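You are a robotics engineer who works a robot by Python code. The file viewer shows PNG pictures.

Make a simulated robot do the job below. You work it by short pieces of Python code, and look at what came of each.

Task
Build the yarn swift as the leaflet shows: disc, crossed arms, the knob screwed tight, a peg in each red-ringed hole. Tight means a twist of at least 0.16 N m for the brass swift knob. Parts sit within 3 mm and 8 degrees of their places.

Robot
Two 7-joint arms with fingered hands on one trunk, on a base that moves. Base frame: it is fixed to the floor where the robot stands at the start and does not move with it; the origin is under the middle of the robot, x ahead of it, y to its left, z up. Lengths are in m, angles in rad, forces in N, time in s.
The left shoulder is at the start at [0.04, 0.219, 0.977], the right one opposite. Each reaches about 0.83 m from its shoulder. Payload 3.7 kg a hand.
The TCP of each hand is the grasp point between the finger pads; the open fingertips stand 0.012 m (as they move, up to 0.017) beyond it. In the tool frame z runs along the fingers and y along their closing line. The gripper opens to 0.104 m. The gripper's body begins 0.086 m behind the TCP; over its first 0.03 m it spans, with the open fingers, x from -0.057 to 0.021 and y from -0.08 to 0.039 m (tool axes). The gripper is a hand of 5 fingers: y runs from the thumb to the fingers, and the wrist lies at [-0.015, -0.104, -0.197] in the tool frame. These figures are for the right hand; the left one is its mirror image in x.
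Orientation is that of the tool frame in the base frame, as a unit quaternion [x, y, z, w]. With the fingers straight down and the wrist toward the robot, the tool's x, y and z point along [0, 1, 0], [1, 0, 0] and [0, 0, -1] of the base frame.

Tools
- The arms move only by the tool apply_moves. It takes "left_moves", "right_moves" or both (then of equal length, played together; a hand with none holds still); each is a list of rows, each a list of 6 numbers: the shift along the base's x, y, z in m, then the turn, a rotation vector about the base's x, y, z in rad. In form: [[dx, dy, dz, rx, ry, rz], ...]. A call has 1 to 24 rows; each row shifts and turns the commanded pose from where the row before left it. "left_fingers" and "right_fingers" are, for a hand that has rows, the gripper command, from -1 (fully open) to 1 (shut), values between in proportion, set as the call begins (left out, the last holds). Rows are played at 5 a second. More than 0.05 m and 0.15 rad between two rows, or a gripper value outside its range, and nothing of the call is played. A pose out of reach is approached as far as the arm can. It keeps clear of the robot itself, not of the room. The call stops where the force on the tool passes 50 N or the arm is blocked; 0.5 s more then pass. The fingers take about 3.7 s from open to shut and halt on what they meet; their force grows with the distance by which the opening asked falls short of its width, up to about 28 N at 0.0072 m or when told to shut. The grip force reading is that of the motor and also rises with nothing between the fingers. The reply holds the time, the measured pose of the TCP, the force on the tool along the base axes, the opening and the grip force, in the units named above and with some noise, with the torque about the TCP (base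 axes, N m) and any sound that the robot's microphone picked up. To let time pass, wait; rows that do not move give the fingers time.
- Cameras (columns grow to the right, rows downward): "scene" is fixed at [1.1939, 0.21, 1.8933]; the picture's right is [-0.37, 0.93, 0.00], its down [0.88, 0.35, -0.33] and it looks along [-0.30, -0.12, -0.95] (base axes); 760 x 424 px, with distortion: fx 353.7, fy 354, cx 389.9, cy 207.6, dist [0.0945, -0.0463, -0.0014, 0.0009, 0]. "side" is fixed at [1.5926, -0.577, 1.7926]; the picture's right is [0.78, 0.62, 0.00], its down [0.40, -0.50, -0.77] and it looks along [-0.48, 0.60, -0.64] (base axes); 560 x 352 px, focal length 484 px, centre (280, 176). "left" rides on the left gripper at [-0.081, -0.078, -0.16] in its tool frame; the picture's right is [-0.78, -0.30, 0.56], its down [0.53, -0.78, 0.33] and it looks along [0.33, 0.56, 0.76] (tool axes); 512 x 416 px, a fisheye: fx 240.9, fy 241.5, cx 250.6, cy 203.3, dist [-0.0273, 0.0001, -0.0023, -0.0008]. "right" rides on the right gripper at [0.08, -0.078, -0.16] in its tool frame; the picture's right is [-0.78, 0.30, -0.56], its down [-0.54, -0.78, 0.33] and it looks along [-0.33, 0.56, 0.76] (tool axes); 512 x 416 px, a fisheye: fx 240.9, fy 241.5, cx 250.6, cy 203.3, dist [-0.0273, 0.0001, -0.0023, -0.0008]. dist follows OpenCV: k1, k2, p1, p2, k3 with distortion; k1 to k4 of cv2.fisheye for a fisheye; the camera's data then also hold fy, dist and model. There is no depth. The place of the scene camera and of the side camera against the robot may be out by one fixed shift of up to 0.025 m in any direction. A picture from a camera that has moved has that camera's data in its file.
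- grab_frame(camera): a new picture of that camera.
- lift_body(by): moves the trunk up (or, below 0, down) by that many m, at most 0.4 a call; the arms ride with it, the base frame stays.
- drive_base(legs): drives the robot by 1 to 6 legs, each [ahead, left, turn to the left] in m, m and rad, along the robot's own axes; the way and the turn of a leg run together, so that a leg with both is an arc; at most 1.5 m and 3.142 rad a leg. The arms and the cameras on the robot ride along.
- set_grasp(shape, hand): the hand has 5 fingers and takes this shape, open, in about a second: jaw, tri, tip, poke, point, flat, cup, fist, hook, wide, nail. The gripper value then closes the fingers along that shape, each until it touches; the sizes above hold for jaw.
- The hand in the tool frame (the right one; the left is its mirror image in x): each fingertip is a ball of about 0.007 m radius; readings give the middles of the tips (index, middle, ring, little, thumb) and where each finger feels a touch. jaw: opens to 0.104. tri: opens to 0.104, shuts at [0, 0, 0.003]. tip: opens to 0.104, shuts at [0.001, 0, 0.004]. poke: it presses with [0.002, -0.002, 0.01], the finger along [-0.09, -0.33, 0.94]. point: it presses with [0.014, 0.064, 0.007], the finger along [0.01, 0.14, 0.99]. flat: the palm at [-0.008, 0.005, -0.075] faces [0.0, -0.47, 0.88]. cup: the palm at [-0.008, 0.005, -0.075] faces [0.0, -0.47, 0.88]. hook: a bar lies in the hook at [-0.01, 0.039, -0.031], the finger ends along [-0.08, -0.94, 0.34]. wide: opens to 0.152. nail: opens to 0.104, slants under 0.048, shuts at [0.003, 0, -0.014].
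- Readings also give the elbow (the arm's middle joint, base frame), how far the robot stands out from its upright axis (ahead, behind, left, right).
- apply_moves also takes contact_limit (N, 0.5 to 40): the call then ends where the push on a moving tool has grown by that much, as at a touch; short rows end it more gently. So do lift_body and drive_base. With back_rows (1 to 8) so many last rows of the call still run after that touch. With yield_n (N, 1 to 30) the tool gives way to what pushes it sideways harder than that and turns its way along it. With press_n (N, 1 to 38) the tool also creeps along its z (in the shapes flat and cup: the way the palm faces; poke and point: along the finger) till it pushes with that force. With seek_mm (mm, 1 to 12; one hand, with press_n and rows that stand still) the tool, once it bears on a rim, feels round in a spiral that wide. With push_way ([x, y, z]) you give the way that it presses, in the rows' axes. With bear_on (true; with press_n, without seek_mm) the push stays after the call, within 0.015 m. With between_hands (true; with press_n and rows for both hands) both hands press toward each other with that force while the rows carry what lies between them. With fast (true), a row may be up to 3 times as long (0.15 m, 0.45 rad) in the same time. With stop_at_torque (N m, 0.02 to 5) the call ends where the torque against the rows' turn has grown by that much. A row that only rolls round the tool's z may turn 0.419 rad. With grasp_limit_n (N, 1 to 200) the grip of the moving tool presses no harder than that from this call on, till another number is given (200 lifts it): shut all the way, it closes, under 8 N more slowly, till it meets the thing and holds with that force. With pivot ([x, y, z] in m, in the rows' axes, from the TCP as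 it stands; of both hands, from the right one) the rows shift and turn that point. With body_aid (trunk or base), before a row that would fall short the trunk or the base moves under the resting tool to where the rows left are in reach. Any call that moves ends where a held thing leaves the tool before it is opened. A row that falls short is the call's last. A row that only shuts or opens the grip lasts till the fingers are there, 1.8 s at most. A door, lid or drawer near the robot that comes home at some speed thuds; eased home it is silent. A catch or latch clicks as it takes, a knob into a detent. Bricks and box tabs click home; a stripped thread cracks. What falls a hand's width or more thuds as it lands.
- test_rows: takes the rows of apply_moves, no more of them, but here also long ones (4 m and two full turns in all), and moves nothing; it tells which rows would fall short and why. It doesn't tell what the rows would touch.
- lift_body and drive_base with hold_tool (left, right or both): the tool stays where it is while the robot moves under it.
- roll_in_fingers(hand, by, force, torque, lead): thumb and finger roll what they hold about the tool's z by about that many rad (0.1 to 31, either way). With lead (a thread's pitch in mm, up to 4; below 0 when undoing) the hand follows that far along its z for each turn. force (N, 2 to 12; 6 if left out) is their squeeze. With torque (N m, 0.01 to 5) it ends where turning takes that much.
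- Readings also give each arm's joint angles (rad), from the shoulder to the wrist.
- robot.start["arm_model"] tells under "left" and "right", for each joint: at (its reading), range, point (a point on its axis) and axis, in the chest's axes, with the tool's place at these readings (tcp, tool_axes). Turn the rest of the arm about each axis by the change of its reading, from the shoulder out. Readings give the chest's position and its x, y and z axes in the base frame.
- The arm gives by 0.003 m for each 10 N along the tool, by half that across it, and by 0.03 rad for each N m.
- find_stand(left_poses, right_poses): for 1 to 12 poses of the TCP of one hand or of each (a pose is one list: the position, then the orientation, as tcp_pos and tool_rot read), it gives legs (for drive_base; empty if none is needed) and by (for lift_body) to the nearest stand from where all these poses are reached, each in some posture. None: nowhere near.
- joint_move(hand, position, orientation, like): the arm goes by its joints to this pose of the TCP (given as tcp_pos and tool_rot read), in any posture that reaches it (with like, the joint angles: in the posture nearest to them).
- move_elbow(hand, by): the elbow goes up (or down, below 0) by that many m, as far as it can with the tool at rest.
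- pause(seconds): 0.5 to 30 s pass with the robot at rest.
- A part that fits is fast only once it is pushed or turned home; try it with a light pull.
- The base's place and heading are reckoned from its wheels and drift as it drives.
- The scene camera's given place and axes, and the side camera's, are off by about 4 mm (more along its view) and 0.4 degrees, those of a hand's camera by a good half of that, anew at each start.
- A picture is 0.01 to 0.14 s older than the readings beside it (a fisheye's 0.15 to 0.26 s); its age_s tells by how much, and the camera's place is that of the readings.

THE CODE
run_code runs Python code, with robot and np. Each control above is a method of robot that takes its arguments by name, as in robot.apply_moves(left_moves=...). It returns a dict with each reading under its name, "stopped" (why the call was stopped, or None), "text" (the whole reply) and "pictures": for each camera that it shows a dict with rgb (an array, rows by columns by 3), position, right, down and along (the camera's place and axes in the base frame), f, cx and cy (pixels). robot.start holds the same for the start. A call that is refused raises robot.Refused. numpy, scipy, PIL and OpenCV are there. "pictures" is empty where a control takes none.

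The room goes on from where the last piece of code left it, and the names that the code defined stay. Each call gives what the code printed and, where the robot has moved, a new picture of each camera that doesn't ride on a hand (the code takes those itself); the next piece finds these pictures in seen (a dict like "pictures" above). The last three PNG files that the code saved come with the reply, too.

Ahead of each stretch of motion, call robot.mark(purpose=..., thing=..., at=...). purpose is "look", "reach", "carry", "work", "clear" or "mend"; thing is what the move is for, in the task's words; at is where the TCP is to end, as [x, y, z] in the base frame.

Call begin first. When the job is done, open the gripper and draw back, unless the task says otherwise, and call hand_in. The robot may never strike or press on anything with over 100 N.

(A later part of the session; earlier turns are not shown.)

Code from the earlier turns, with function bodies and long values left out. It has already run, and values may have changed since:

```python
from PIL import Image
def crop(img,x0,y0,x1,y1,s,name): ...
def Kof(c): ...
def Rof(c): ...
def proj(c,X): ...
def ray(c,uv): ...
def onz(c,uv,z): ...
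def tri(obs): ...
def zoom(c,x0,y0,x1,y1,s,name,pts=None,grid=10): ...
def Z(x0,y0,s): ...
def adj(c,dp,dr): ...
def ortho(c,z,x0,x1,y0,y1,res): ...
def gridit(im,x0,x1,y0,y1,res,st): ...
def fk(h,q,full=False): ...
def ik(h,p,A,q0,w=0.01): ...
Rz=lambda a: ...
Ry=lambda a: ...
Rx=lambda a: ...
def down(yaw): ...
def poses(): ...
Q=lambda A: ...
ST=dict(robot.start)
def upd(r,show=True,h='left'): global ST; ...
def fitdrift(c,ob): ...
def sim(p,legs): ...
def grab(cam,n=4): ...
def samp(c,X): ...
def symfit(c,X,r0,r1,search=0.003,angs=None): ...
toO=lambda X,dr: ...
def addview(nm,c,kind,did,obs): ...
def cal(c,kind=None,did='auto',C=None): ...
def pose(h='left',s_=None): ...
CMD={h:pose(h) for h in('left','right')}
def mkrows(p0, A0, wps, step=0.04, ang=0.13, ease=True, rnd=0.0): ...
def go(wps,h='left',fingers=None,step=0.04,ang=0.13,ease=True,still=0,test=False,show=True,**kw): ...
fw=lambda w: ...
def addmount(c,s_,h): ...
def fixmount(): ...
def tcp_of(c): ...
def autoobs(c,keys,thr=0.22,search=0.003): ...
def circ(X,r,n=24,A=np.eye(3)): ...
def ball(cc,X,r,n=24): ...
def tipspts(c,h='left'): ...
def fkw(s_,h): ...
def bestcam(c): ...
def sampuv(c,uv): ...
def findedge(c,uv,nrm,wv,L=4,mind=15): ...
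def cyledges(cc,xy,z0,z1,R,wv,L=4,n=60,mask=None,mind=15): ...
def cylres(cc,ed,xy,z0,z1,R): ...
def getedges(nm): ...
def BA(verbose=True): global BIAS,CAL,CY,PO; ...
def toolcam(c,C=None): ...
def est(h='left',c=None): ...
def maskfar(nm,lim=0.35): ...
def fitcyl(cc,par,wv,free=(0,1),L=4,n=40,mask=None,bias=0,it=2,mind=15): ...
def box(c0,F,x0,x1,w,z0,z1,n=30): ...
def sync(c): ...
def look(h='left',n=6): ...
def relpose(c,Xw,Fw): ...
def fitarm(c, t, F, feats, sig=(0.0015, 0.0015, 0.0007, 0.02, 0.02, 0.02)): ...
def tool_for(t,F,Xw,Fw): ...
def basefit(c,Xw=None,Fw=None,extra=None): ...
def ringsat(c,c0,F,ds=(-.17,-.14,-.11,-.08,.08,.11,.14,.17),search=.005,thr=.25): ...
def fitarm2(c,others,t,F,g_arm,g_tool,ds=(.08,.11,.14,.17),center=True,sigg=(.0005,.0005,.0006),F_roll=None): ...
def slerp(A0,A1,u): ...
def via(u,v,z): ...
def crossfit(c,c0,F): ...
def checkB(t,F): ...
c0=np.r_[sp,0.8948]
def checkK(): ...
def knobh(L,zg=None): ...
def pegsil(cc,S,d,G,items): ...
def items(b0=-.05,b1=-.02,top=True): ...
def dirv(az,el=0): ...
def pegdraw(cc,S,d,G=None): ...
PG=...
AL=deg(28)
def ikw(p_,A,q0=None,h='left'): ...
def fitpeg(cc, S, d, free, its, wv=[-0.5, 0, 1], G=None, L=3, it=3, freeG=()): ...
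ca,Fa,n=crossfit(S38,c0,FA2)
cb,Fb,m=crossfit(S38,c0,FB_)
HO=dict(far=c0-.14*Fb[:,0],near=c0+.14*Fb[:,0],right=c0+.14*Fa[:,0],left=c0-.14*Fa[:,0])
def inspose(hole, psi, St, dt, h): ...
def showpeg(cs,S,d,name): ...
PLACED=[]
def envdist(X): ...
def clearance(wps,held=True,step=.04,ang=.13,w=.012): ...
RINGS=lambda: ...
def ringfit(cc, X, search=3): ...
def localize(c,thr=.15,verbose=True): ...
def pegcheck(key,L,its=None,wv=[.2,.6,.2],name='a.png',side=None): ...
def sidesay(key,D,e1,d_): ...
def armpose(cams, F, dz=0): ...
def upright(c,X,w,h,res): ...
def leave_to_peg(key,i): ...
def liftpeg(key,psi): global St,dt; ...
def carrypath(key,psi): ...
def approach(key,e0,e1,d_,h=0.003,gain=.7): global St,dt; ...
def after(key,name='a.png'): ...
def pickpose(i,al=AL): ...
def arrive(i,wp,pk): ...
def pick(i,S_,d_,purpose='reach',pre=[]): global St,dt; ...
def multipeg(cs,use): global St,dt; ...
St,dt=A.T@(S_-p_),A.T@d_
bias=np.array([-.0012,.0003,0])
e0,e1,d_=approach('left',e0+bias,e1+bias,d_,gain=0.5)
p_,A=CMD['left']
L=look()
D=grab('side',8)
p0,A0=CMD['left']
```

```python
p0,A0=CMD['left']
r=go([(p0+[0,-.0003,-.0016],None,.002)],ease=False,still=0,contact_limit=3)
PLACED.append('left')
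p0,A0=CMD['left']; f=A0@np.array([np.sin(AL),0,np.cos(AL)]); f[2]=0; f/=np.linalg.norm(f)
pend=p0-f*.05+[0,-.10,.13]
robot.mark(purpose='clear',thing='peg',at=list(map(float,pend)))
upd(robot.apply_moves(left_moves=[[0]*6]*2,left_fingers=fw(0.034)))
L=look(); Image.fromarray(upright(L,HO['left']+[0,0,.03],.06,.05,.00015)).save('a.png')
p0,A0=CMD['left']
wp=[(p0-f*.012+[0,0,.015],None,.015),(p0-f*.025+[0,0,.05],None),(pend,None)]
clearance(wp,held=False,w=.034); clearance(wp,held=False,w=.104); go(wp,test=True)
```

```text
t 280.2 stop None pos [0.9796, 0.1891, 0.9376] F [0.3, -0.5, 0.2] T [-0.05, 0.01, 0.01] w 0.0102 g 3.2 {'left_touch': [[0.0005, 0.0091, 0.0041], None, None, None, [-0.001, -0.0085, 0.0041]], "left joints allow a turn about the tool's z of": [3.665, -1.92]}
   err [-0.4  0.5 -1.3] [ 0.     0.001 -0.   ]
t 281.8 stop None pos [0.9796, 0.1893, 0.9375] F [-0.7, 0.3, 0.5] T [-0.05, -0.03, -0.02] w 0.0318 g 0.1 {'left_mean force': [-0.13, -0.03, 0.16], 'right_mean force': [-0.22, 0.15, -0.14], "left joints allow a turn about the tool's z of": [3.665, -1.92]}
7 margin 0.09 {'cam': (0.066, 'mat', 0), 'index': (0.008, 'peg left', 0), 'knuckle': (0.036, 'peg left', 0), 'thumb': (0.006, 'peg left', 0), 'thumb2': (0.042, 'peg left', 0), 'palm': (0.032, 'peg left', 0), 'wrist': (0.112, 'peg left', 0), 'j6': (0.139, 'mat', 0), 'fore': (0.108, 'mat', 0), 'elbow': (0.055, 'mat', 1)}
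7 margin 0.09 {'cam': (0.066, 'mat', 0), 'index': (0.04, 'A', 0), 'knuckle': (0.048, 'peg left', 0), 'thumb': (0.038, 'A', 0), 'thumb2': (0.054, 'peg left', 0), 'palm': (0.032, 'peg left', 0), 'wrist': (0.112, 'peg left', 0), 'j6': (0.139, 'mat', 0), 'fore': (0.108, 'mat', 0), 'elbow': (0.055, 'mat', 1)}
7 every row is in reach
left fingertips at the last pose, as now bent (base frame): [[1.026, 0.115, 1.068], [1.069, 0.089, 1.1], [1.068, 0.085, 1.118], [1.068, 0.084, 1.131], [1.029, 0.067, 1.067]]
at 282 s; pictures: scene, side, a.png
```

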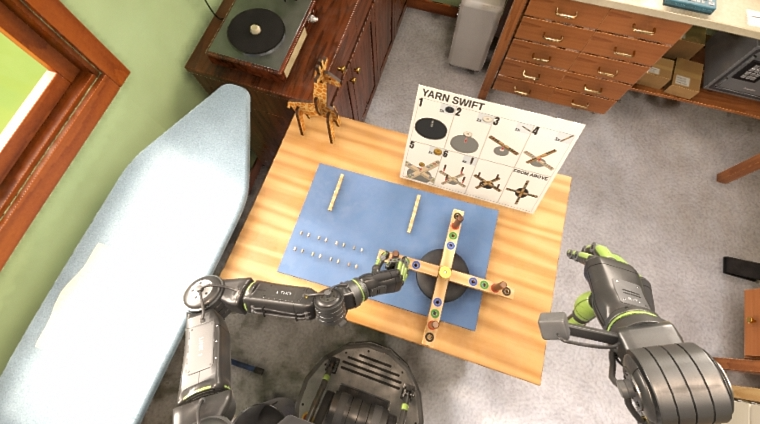

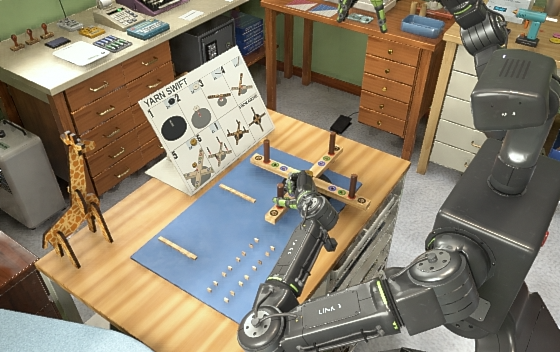

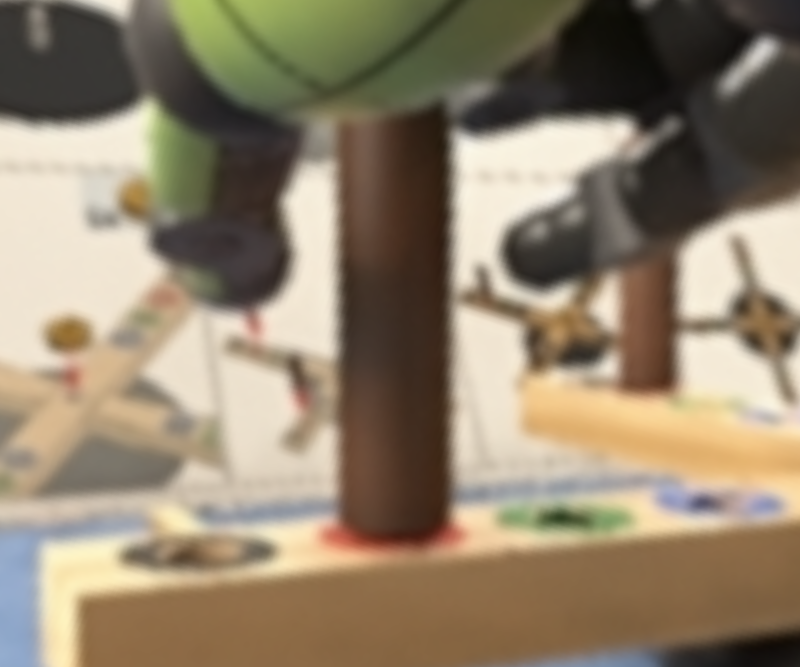

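```python
pend=np.array([1.01,0.02,1.04])
wp=[(p0-f*.012+[0,0,.015],None,.015),(p0-f*.027+[0,0,.055],None,.025),(p0-f*.032+[0,-.03,.085],None),(pend,None)]
clearance(wp,held=False,w=.06); clearance(wp,held=False,w=.104); go(wp,test=True)
robot.mark(purpose='clear',thing='peg',at=list(map(float,pend)))
r=go(wp,fingers=-1.0,still=2)
L=look(); R_=bestcam(grab('right',8)); S=grab('scene',8); D=grab('side',8)
print(armpose([S,D],Fa)[0],armpose([S,D],Fb)[0])
for c in (L,R_,S,D): localize(c)
Image.fromarray(upright(L,c0+[0,0,.01],.22,.10,.0003)).save('a.png')
Image.fromarray(np.hstack([zoom(S,360,190,530,360,4,None),zoom(D,230,100,400,270,4,None)])).save('b.png')
zoom(R_,0,100,260,340,4,'c.png');
```

```text
9 margin 0.15 {'cam': (0.066, 'mat', 0), 'index': (0.02, 'peg left', 0), 'knuckle': (0.04, 'peg left', 0), 'thumb': (0.019, 'peg left', 0), 'thumb2': (0.046, 'peg left', 0), 'palm': (0.032, 'peg left', 0), 'wrist': (0.112, 'peg left', 0), 'j6': (0.139, 'mat', 0), 'fore': (0.108, 'mat', 0), 'elbow': (0.055, 'mat', 1)}
9 margin 0.15 {'cam': (0.066, 'mat', 0), 'index': (0.04, 'A', 0), 'knuckle': (0.049, 'peg left', 0), 'thumb': (0.038, 'A', 0), 'thumb2': (0.054, 'peg left', 0), 'palm': (0.032, 'peg left', 0), 'wrist': (0.112, 'peg left', 0), 'j6': (0.139, 'mat', 0), 'fore': (0.108, 'mat', 0), 'elbow': (0.055, 'mat', 1)}
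9 every row is in reach
left fingertips at the last pose, as now bent (base frame): [[1.006, 0.044, 1.039], [1.049, 0.018, 1.071], [1.048, 0.014, 1.089], [1.048, 0.013, 1.102], [1.009, -0.004, 1.038]]
t 284.7 stop None pos [1.0117, 0.0206, 1.0407] F [0.4, 0.0, -0.2] T [0.02, 0.0, 0.01] w 0.0957 g 0.1 {'left_mean force': [0.31, -0.3, 0.03], 'right_mean force': [-0.17, -0.25, 0.11], "left joints allow a turn about the tool's z of": [4.014, -3.316]}
   err [1.7 0.6 0.7] [ 0.     0.    -0.002]
[  0.3  -0.1   1.  -11.7   6.5] [-0.  -0.3  0.4 -2.7  1. ]
left rings 4 rms 0.09 [ 0.1  0.1  0.5  0.9 -0.2 -0.  -5.6 -0.2]
right rings 10 rms 0.14 [ 0.  -1.3 -0.2 -0.7 -0.3  0.4 -9.7  4.2]
scene rings 10 rms 0.10 [ 0.   0.1 -0.4  0.  -0.   0.  -7.7  2. ]
side rings 7 rms 0.13 [ 0.   0.1 -0.1  0.   0.  -0.  -2.7  0.9]
at 295 s; pictures: scene, side, a.png, b.png, c.png
```

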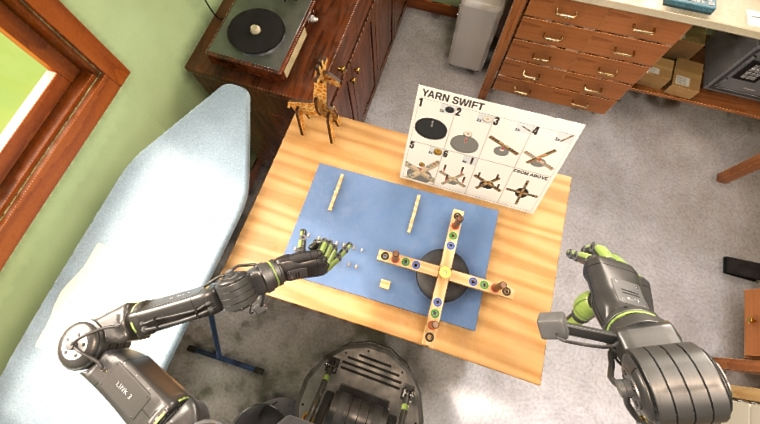

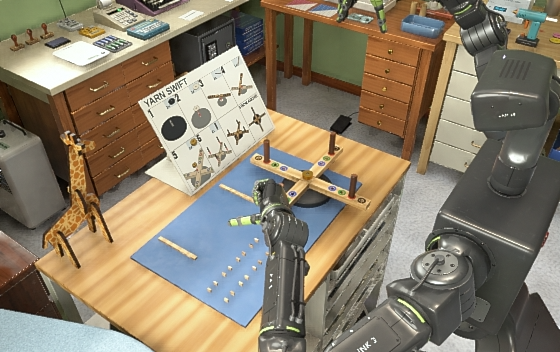

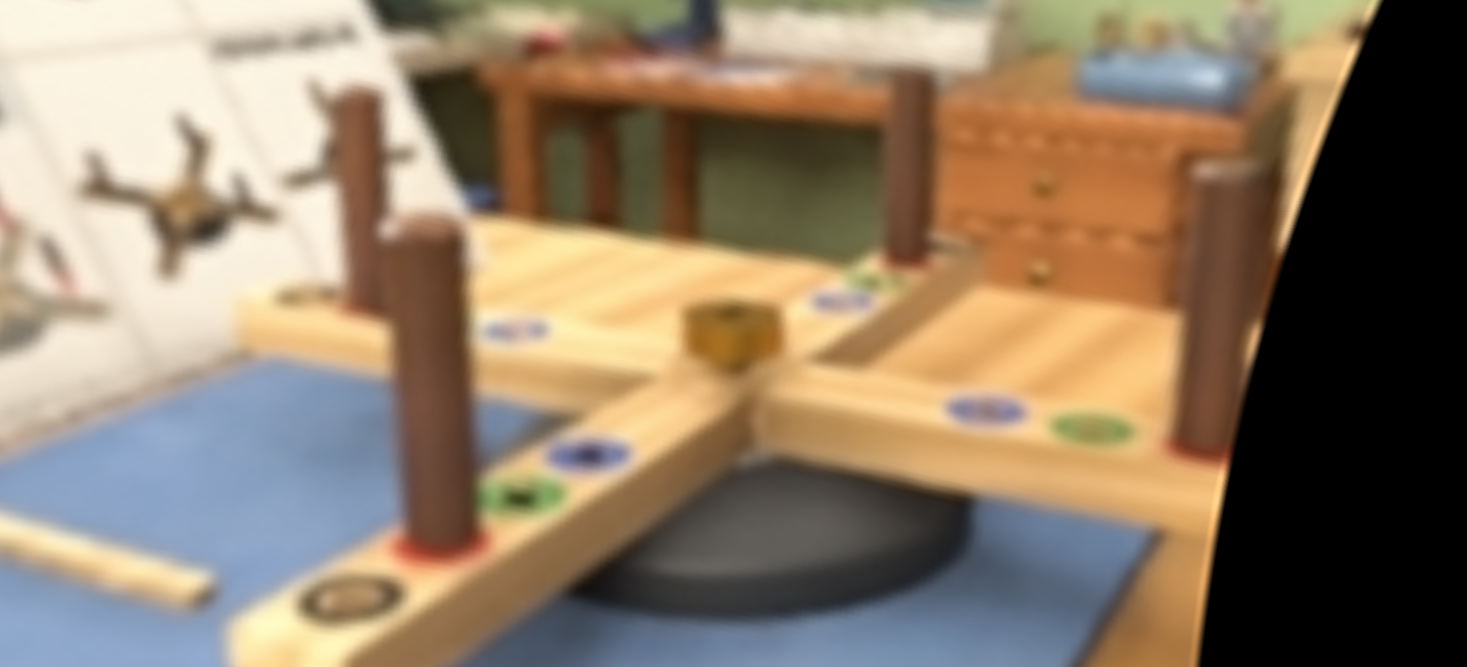

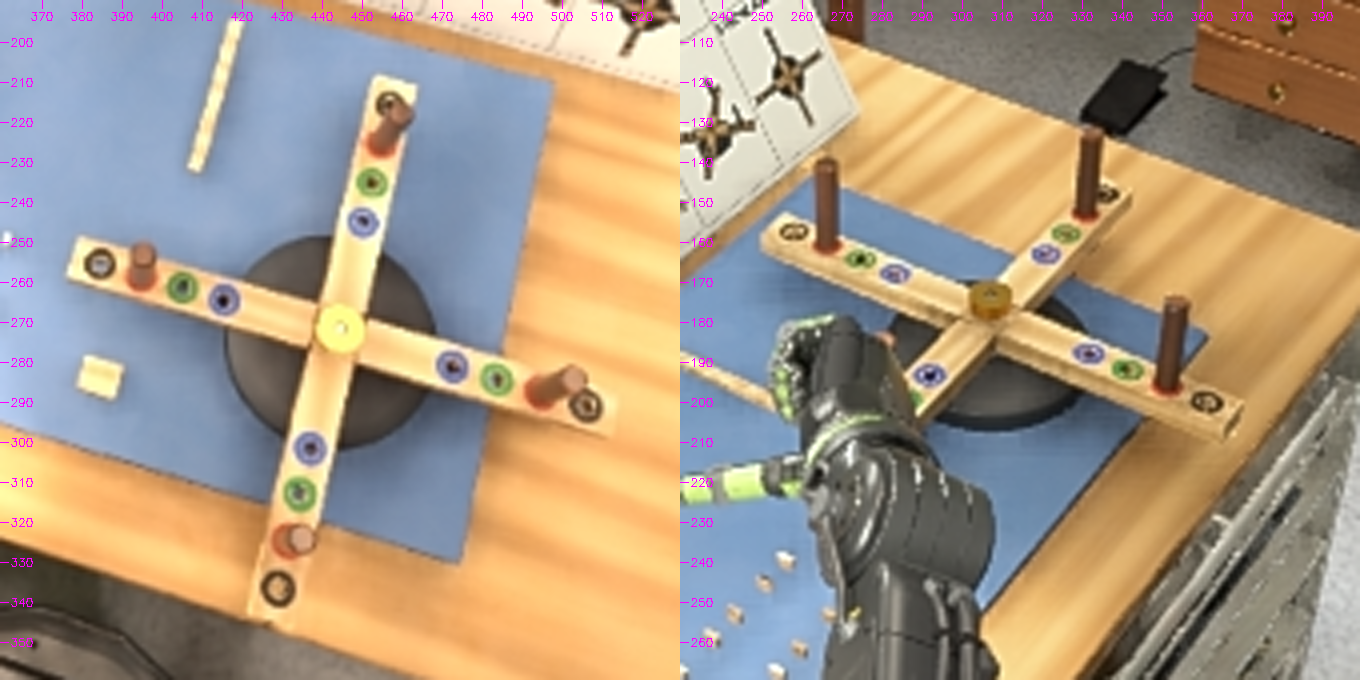

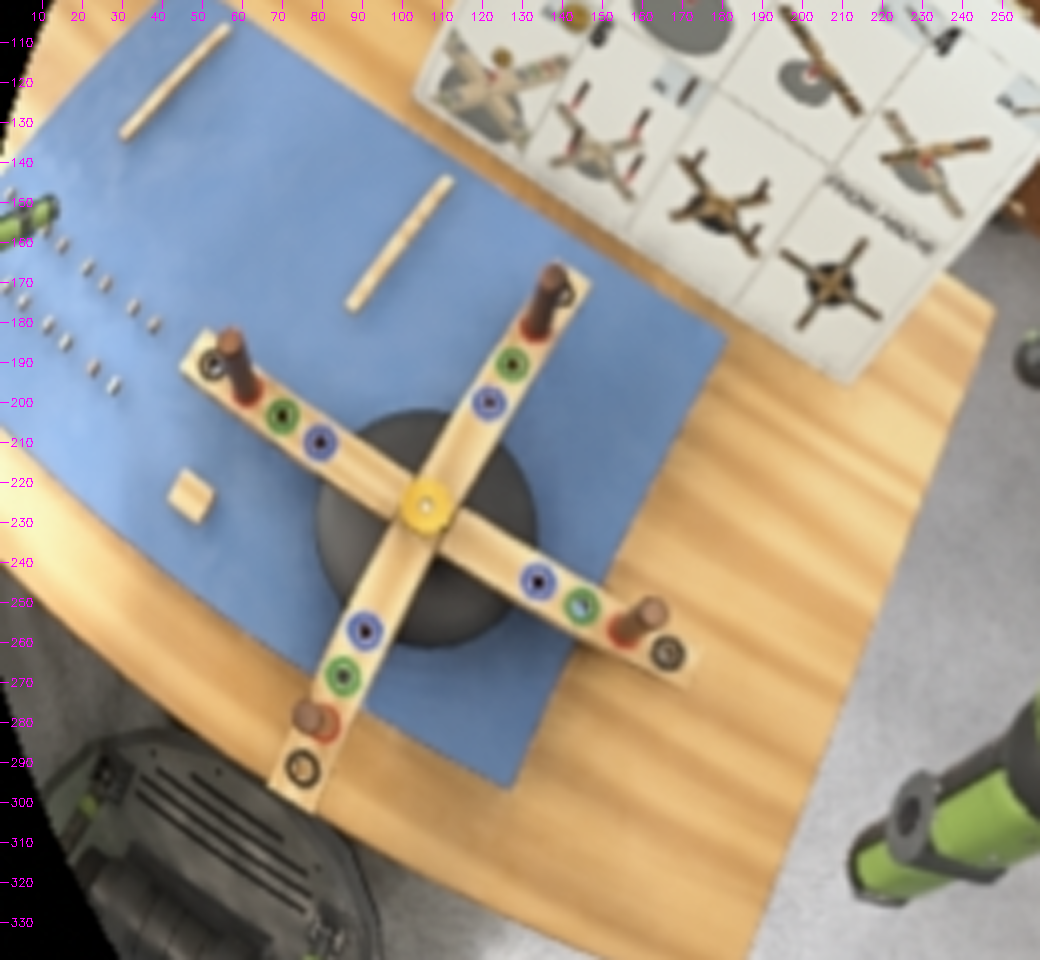

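```python
print({k:ST[k] for k in ST if 'elbow' in k or 'sound' in k})
L=look(); R_=bestcam(grab('right',4)); S=grab('scene',4); D=grab('side',4)
print(armpose([S,D],Fa)[0],armpose([S,D],Fb)[0])
ims=[]
for c,box,z in ((L,None,0),(D,(250,120,380,220),9)):
    cc,_,ho=localize(c)
    pts=np.vstack([pegdraw(cc,ho[k],np.array([0,0,-1.])) for k in ho]+[proj(cc,circ(c0,.015))])
    if box is None:
        lo=np.maximum(pts.min(0)-10,0).astype(int); hi=np.minimum(pts.max(0)+10,[511,415]).astype(int); box=(lo[0],lo[1],hi[0],hi[1]); z=6
    ims.append(zoom(c,*box,z,None,pts=pts))
Image.fromarray(ims[0]).save('a.png'); Image.fromarray(ims[1]).save('b.png')
s0=robot.start['pictures']['scene']['rgb']; s1=np.asarray(S['rgb']).astype(np.uint8)
d0=robot.start['pictures']['side']['rgb']; d1=np.asarray(D['rgb']).astype(np.uint8)
pad=lambda a:np.pad(a,((0,424-a.shape[0]),(0,0),(0,0)))
Image.fromarray(np.vstack([np.hstack([s0,pad(d0)]),np.hstack([s1,pad(d1)])]).astype(np.uint8)).save('c.png')
```

```text
{'left_elbow': [1.3624, -0.3086, 1.1026], 'right_elbow': [1.2586, 0.6344, 1.2915]}
[  0.3  -0.1   1.  -11.7   6.5] [-0.  -0.3  0.4 -2.7  1. ]
left rings 4 rms 0.09 [ 0.1  0.2  0.5  0.8 -0.2 -0.1 -5.5 -0.2]
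side rings 7 rms 0.13 [ 0.   0.1 -0.1 -0.   0.  -0.  -2.7  0.9]
at 303 s; pictures: a.png, b.png, c.png
```

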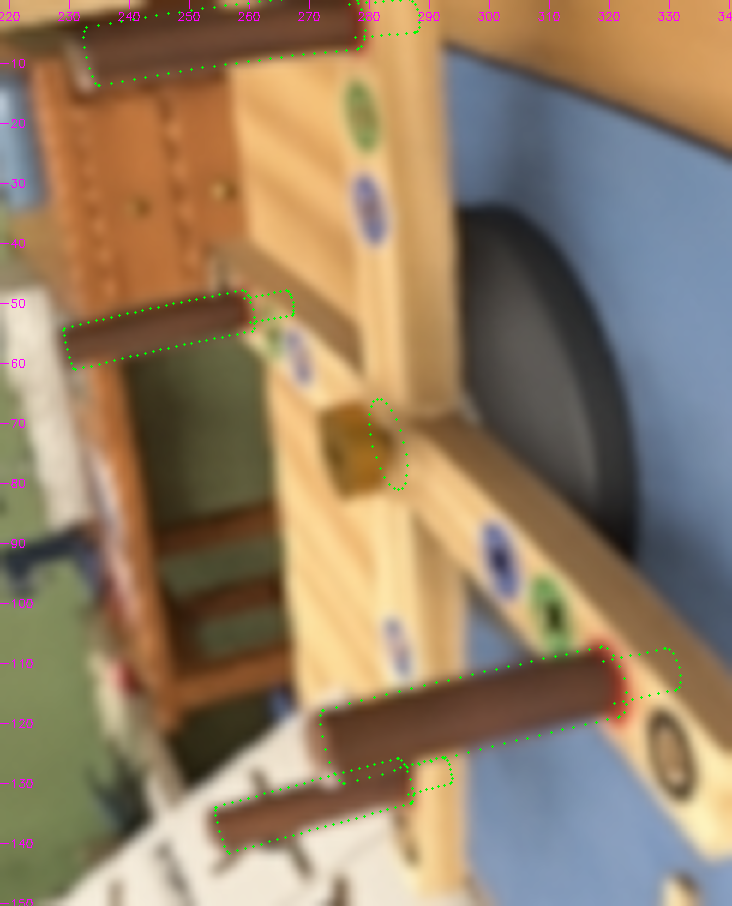

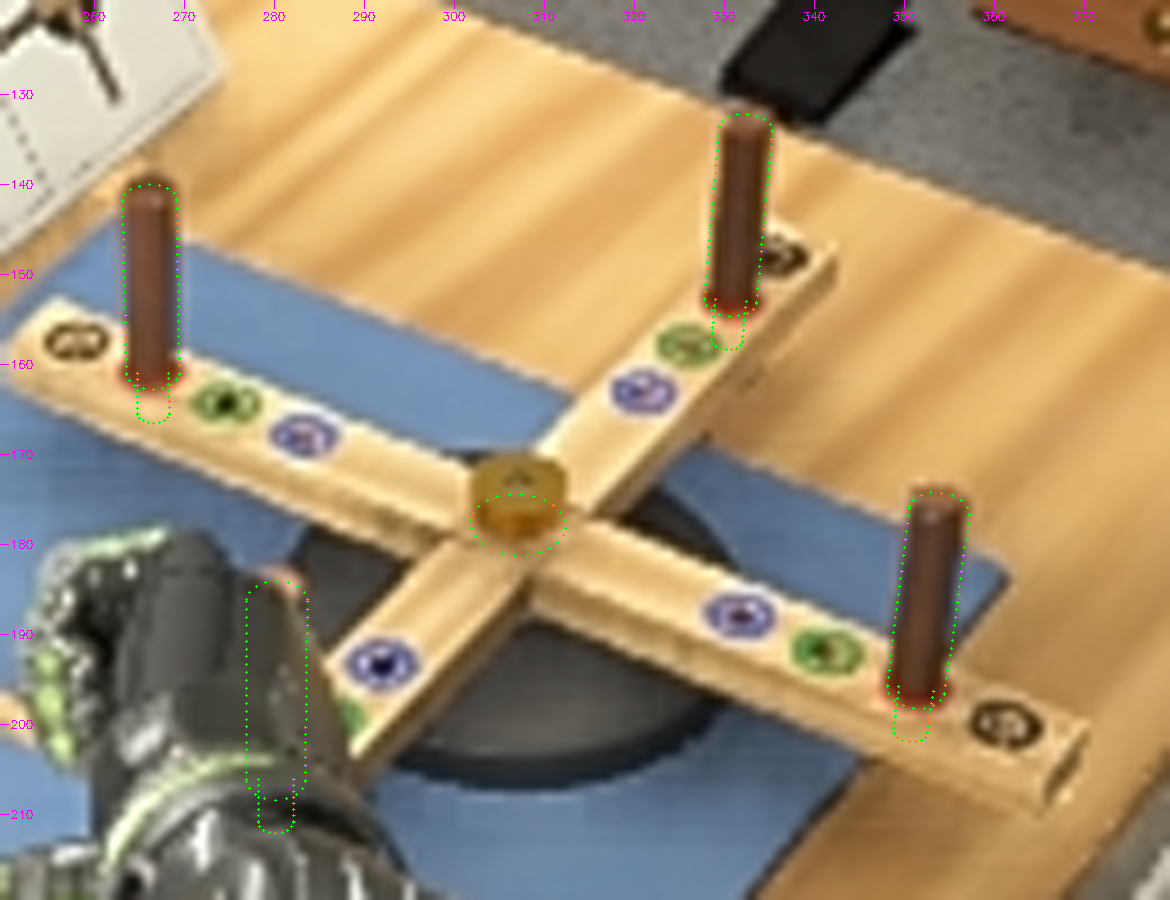

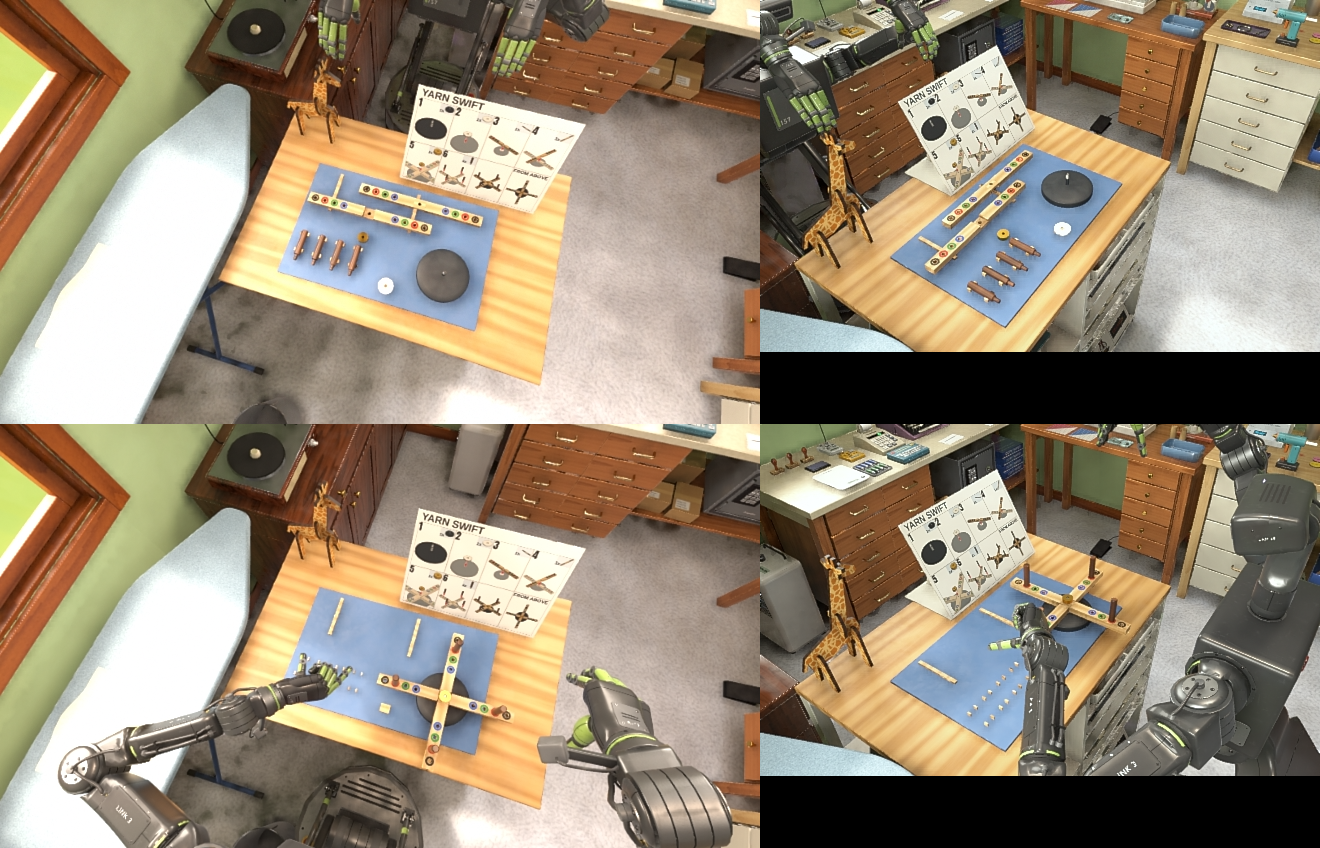

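```python
import types
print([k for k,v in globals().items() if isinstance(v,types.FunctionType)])
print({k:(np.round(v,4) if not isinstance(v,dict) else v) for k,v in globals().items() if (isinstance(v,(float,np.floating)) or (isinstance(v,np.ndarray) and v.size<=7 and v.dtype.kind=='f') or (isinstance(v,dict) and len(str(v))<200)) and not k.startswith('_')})
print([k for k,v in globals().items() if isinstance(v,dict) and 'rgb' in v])
a=upright(L,c0+[0,0,.0],.035,.035,.0001); b=upright(D,c0+[0,0,.0],.035,.035,.0001)
Image.fromarray(np.hstack([a,b])).save('a.png')
st=robot.start['pictures']
Image.fromarray(np.hstack([np.array(Image.fromarray(st['side']['rgb'][160:200,287:327]).resize((640,640),Image.BICUBIC)),np.array(Image.fromarray(d1[160:200,287:327]).resize((640,640),Image.BICUBIC))])).save('b.png')
```

```text
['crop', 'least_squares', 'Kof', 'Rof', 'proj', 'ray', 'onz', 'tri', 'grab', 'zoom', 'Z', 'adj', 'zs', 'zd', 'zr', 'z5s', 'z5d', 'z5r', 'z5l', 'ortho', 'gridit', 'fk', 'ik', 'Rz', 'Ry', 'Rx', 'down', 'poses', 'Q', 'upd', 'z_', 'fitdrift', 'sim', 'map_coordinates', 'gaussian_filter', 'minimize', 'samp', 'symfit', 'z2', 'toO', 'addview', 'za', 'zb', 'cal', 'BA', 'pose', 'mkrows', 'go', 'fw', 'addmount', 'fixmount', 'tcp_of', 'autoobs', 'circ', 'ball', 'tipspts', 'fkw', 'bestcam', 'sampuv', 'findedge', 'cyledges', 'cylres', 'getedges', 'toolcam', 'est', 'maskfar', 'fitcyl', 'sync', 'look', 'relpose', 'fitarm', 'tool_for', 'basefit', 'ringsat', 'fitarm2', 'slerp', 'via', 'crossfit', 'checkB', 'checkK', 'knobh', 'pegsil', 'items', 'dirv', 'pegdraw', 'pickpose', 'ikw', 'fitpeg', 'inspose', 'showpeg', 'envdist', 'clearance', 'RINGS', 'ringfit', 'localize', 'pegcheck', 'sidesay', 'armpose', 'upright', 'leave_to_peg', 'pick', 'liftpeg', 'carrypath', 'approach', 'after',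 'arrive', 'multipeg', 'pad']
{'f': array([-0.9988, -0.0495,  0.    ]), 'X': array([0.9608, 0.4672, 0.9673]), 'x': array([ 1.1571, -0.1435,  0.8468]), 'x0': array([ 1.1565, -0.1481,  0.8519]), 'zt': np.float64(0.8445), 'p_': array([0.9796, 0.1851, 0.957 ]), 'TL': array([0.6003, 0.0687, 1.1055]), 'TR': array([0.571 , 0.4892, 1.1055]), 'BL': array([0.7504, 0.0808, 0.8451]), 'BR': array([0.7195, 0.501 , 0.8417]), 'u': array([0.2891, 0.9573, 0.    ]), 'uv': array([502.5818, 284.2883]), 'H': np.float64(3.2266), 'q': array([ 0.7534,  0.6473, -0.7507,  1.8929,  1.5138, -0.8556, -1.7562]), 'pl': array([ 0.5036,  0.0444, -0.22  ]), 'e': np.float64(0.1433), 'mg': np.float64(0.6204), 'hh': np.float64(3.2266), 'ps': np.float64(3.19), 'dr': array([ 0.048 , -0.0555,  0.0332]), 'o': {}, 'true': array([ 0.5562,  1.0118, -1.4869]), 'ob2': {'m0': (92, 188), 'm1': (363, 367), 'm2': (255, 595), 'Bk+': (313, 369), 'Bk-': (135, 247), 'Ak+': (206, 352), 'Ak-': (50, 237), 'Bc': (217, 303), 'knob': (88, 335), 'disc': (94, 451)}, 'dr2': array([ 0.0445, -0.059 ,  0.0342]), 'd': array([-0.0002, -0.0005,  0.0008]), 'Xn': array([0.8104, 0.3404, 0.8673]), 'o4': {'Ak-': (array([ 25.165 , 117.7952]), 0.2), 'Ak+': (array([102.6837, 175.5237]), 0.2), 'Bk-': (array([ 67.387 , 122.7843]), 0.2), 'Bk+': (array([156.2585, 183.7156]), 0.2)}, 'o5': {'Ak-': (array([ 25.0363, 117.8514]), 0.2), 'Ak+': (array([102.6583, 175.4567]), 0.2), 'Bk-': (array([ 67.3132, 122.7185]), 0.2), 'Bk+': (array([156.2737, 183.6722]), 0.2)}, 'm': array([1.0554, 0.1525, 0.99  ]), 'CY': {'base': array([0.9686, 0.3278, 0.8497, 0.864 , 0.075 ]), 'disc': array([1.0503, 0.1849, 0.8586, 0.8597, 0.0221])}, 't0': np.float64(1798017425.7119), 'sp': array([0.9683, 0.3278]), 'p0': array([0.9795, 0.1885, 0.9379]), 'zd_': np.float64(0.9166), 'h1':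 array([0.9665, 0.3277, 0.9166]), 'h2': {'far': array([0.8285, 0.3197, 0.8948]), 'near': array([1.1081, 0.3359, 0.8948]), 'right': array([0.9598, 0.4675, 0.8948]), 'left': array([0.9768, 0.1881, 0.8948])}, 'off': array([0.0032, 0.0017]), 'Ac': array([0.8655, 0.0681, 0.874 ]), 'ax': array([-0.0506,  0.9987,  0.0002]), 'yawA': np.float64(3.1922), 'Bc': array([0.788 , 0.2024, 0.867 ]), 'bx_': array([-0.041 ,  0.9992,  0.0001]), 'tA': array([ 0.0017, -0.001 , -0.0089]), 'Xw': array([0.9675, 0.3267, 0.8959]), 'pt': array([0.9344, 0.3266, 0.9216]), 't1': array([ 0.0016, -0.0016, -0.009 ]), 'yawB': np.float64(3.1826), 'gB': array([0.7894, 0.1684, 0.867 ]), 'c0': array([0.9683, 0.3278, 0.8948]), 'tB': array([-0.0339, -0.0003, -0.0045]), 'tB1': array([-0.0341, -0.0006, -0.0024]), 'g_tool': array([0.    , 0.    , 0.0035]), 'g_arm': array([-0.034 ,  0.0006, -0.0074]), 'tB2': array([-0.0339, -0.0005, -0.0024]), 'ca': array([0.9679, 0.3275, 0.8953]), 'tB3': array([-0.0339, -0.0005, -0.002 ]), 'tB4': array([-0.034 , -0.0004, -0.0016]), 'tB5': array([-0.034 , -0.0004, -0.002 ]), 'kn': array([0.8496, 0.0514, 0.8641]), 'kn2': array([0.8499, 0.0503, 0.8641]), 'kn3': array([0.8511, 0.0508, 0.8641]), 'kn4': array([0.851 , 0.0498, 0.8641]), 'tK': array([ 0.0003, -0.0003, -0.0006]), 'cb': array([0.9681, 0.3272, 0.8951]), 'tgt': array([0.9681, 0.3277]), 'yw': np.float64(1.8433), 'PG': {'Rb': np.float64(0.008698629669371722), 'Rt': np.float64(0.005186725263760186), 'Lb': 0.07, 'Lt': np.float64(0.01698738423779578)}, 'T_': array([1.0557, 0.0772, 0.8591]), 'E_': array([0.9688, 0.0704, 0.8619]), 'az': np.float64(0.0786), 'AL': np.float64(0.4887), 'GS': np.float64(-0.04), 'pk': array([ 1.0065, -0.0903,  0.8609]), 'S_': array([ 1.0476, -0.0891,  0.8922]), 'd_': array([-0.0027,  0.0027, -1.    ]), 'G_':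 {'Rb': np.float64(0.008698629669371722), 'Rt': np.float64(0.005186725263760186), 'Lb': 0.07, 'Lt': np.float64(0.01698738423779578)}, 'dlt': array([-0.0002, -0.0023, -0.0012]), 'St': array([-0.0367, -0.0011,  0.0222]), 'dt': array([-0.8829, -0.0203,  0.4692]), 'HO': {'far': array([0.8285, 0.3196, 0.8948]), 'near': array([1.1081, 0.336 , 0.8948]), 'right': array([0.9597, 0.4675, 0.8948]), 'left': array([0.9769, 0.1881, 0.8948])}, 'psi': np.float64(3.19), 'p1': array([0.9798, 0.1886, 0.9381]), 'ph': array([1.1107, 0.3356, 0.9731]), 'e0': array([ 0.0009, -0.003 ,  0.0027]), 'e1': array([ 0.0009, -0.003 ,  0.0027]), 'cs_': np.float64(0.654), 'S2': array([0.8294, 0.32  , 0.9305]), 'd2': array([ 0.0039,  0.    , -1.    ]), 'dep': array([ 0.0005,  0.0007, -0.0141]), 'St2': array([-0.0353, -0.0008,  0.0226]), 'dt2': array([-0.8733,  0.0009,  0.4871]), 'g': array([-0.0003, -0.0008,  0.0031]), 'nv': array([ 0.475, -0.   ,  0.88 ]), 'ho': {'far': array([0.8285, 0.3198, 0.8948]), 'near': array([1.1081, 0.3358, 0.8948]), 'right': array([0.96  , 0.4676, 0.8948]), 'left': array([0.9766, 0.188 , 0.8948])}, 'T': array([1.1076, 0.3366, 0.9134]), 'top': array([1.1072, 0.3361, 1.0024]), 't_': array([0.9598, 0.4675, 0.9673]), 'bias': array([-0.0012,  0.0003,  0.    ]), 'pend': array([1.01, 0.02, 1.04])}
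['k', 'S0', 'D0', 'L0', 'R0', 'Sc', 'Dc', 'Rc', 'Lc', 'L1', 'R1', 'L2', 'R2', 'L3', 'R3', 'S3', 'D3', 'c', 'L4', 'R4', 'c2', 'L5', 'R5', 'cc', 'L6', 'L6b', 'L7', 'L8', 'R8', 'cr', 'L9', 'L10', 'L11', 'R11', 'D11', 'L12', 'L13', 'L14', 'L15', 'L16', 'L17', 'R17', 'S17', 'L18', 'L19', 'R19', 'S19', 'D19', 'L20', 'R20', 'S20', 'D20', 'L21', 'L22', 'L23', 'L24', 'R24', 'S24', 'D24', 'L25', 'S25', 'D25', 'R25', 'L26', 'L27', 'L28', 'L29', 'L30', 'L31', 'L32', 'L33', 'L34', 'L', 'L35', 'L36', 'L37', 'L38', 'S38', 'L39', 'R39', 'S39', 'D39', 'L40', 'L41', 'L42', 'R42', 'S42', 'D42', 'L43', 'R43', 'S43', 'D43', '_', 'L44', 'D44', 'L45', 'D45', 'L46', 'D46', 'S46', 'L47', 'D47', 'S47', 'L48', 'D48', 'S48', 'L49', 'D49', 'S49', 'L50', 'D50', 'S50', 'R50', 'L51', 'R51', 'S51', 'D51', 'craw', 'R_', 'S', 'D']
at 303 s; pictures: a.png, b.png
```

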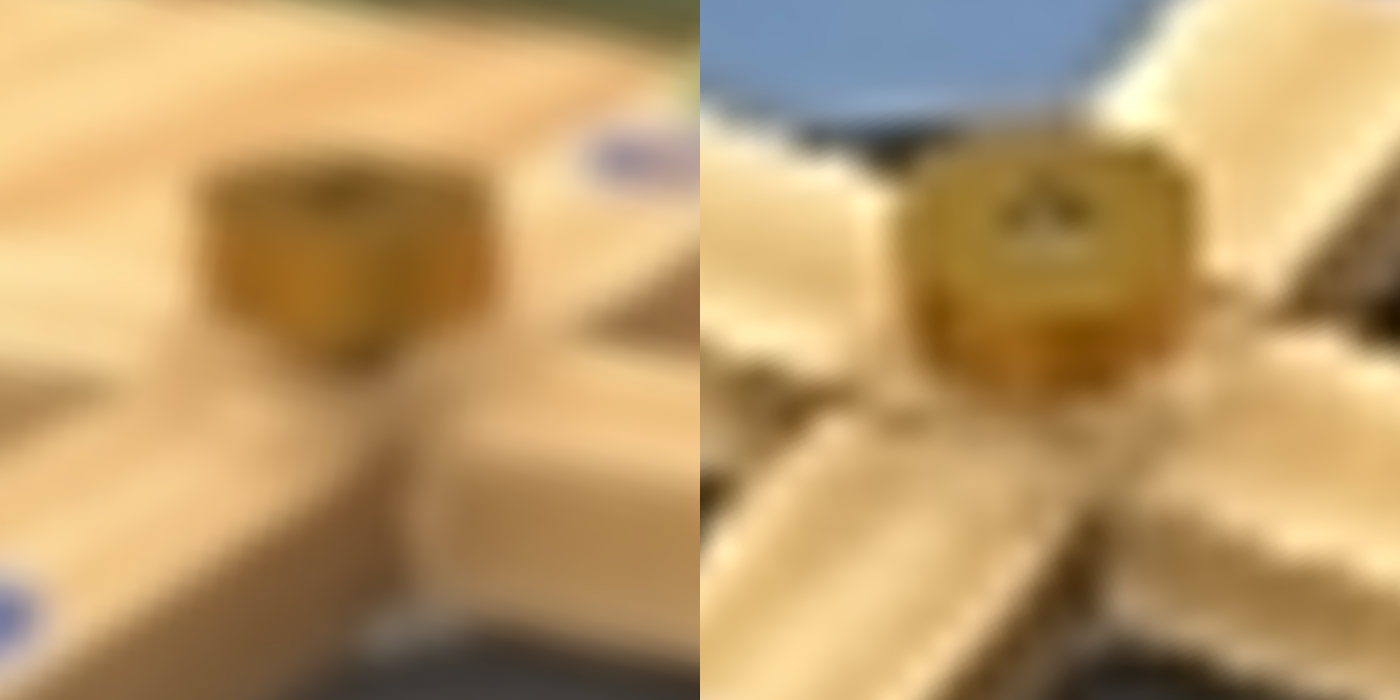

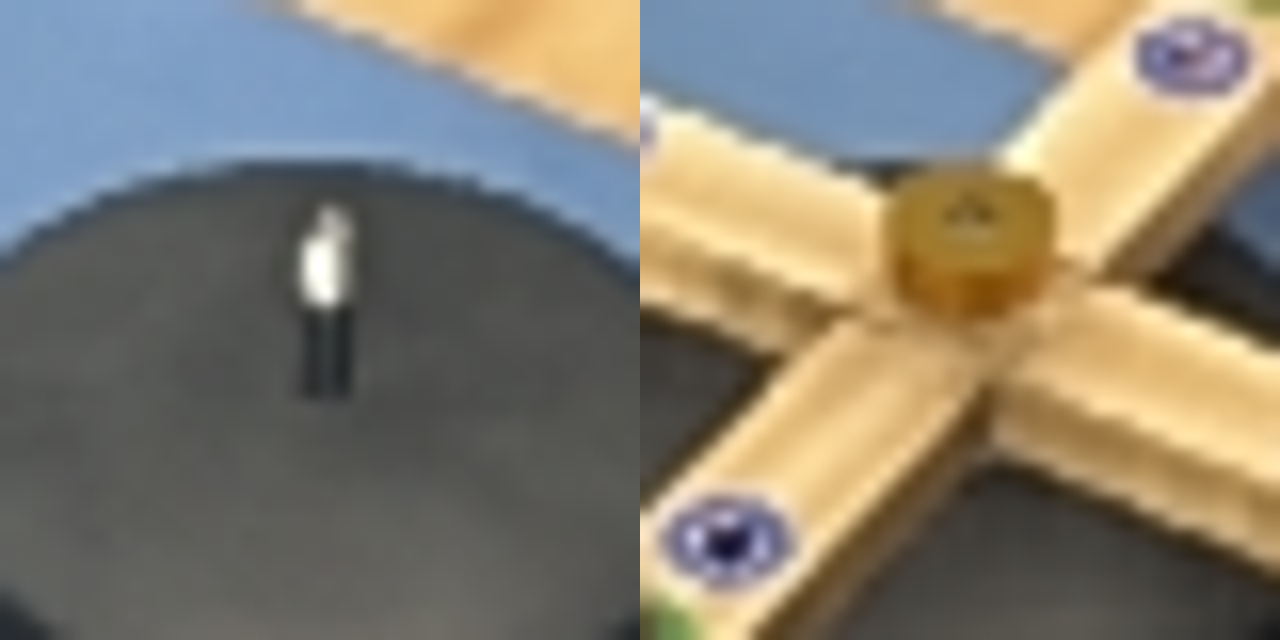

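```python
ims=[upright(globals()[k],c0+[0,0,.008],.025,.025,.00015) for k in ('D44','D45','D46','D47','D48','D49','D50','D')]
Image.fromarray(np.vstack([np.hstack(ims[:4]),np.hstack(ims[4:])])).save('a.png')
ims=[]
for k in ('L36','L37','L38','L39','L42','L43','L44','L45','L48','L49','L50','L'):
    ims.append(upright(globals()[k],c0+[0,0,.008],.025,.025,.00015))
Image.fromarray(np.vstack([np.hstack(ims[:4]),np.hstack(ims[4:8]),np.hstack(ims[8:])])).save('b.png')
```

```text
at 303 s; pictures: a.png, b.png
```

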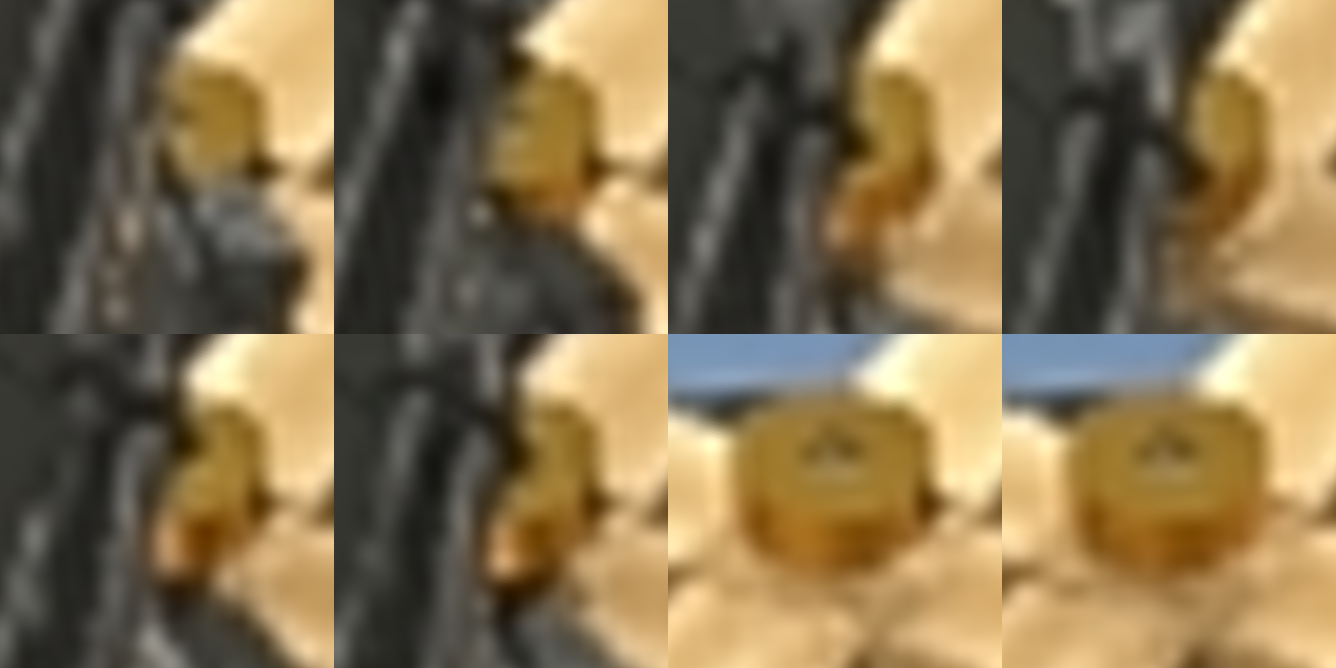

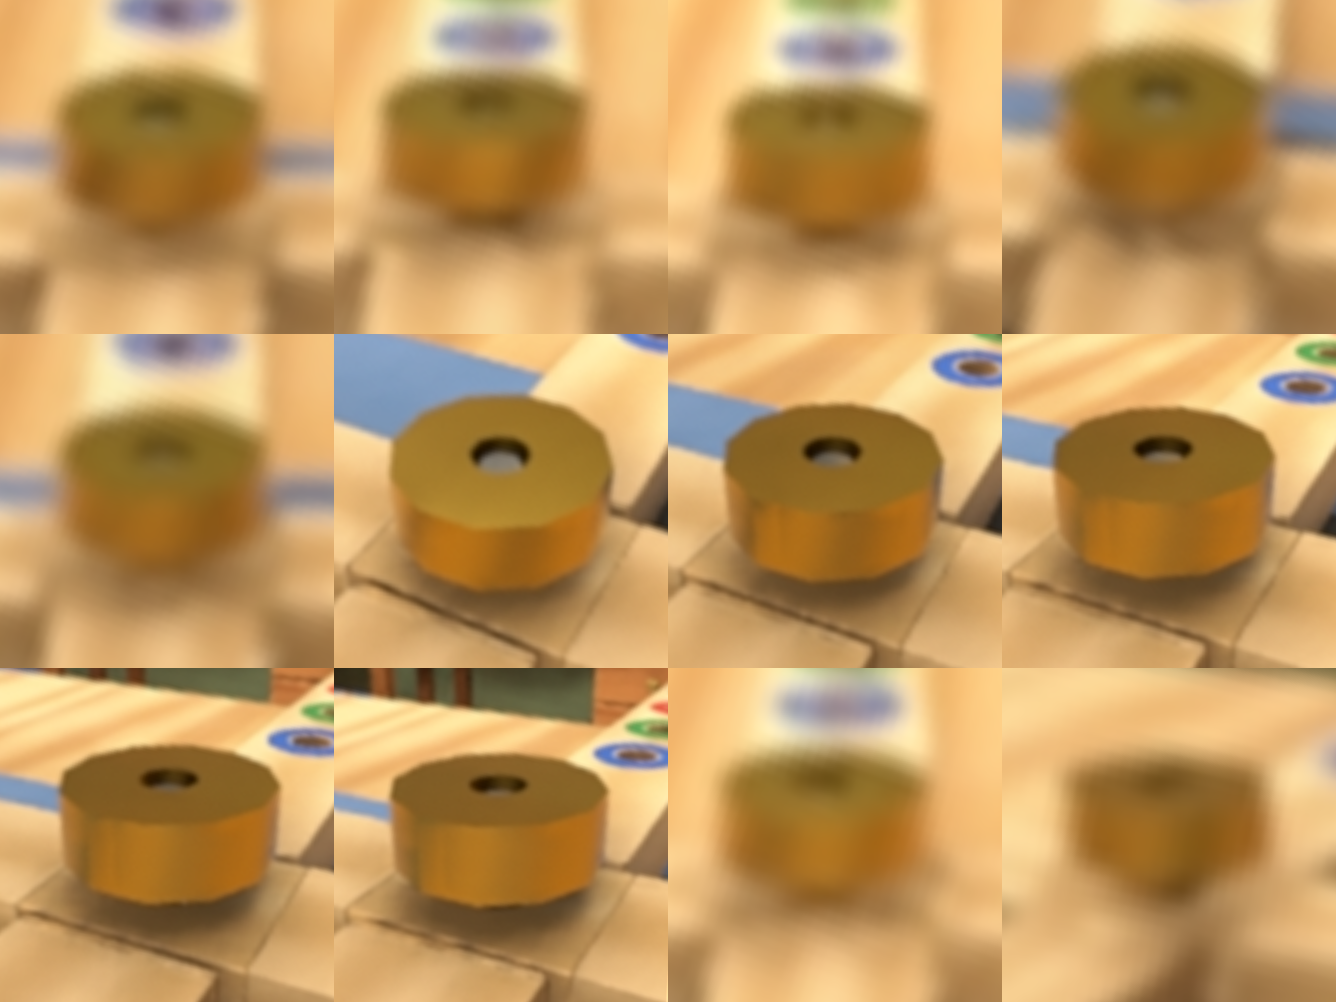

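```python
keys=[k for k in ['L%d'%i for i in range(8,36)] if k in globals()]
out=[]
for k in keys:
    c=globals()[k]
    try:
        cc=cal(c); dist=np.linalg.norm(np.array(cc['position'])-c0)
        if dist<.3:
            im=np.ascontiguousarray(upright(c,c0+[0,0,.004],.018,.024,.00015)); import cv2
            cv2.putText(im,k,(4,18),0,.6,(255,0,255),2); out.append(im)
    except Exception as ex: print(k,ex)
print(len(out),out[0].shape)
while len(out)%6: out.append(out[0]*0)
Image.fromarray(np.vstack([np.hstack(out[i:i+6]) for i in range(0,len(out),6)])).save('a.png')
```

```text
26 (321, 240, 3)
at 303 s; pictures: a.png
```

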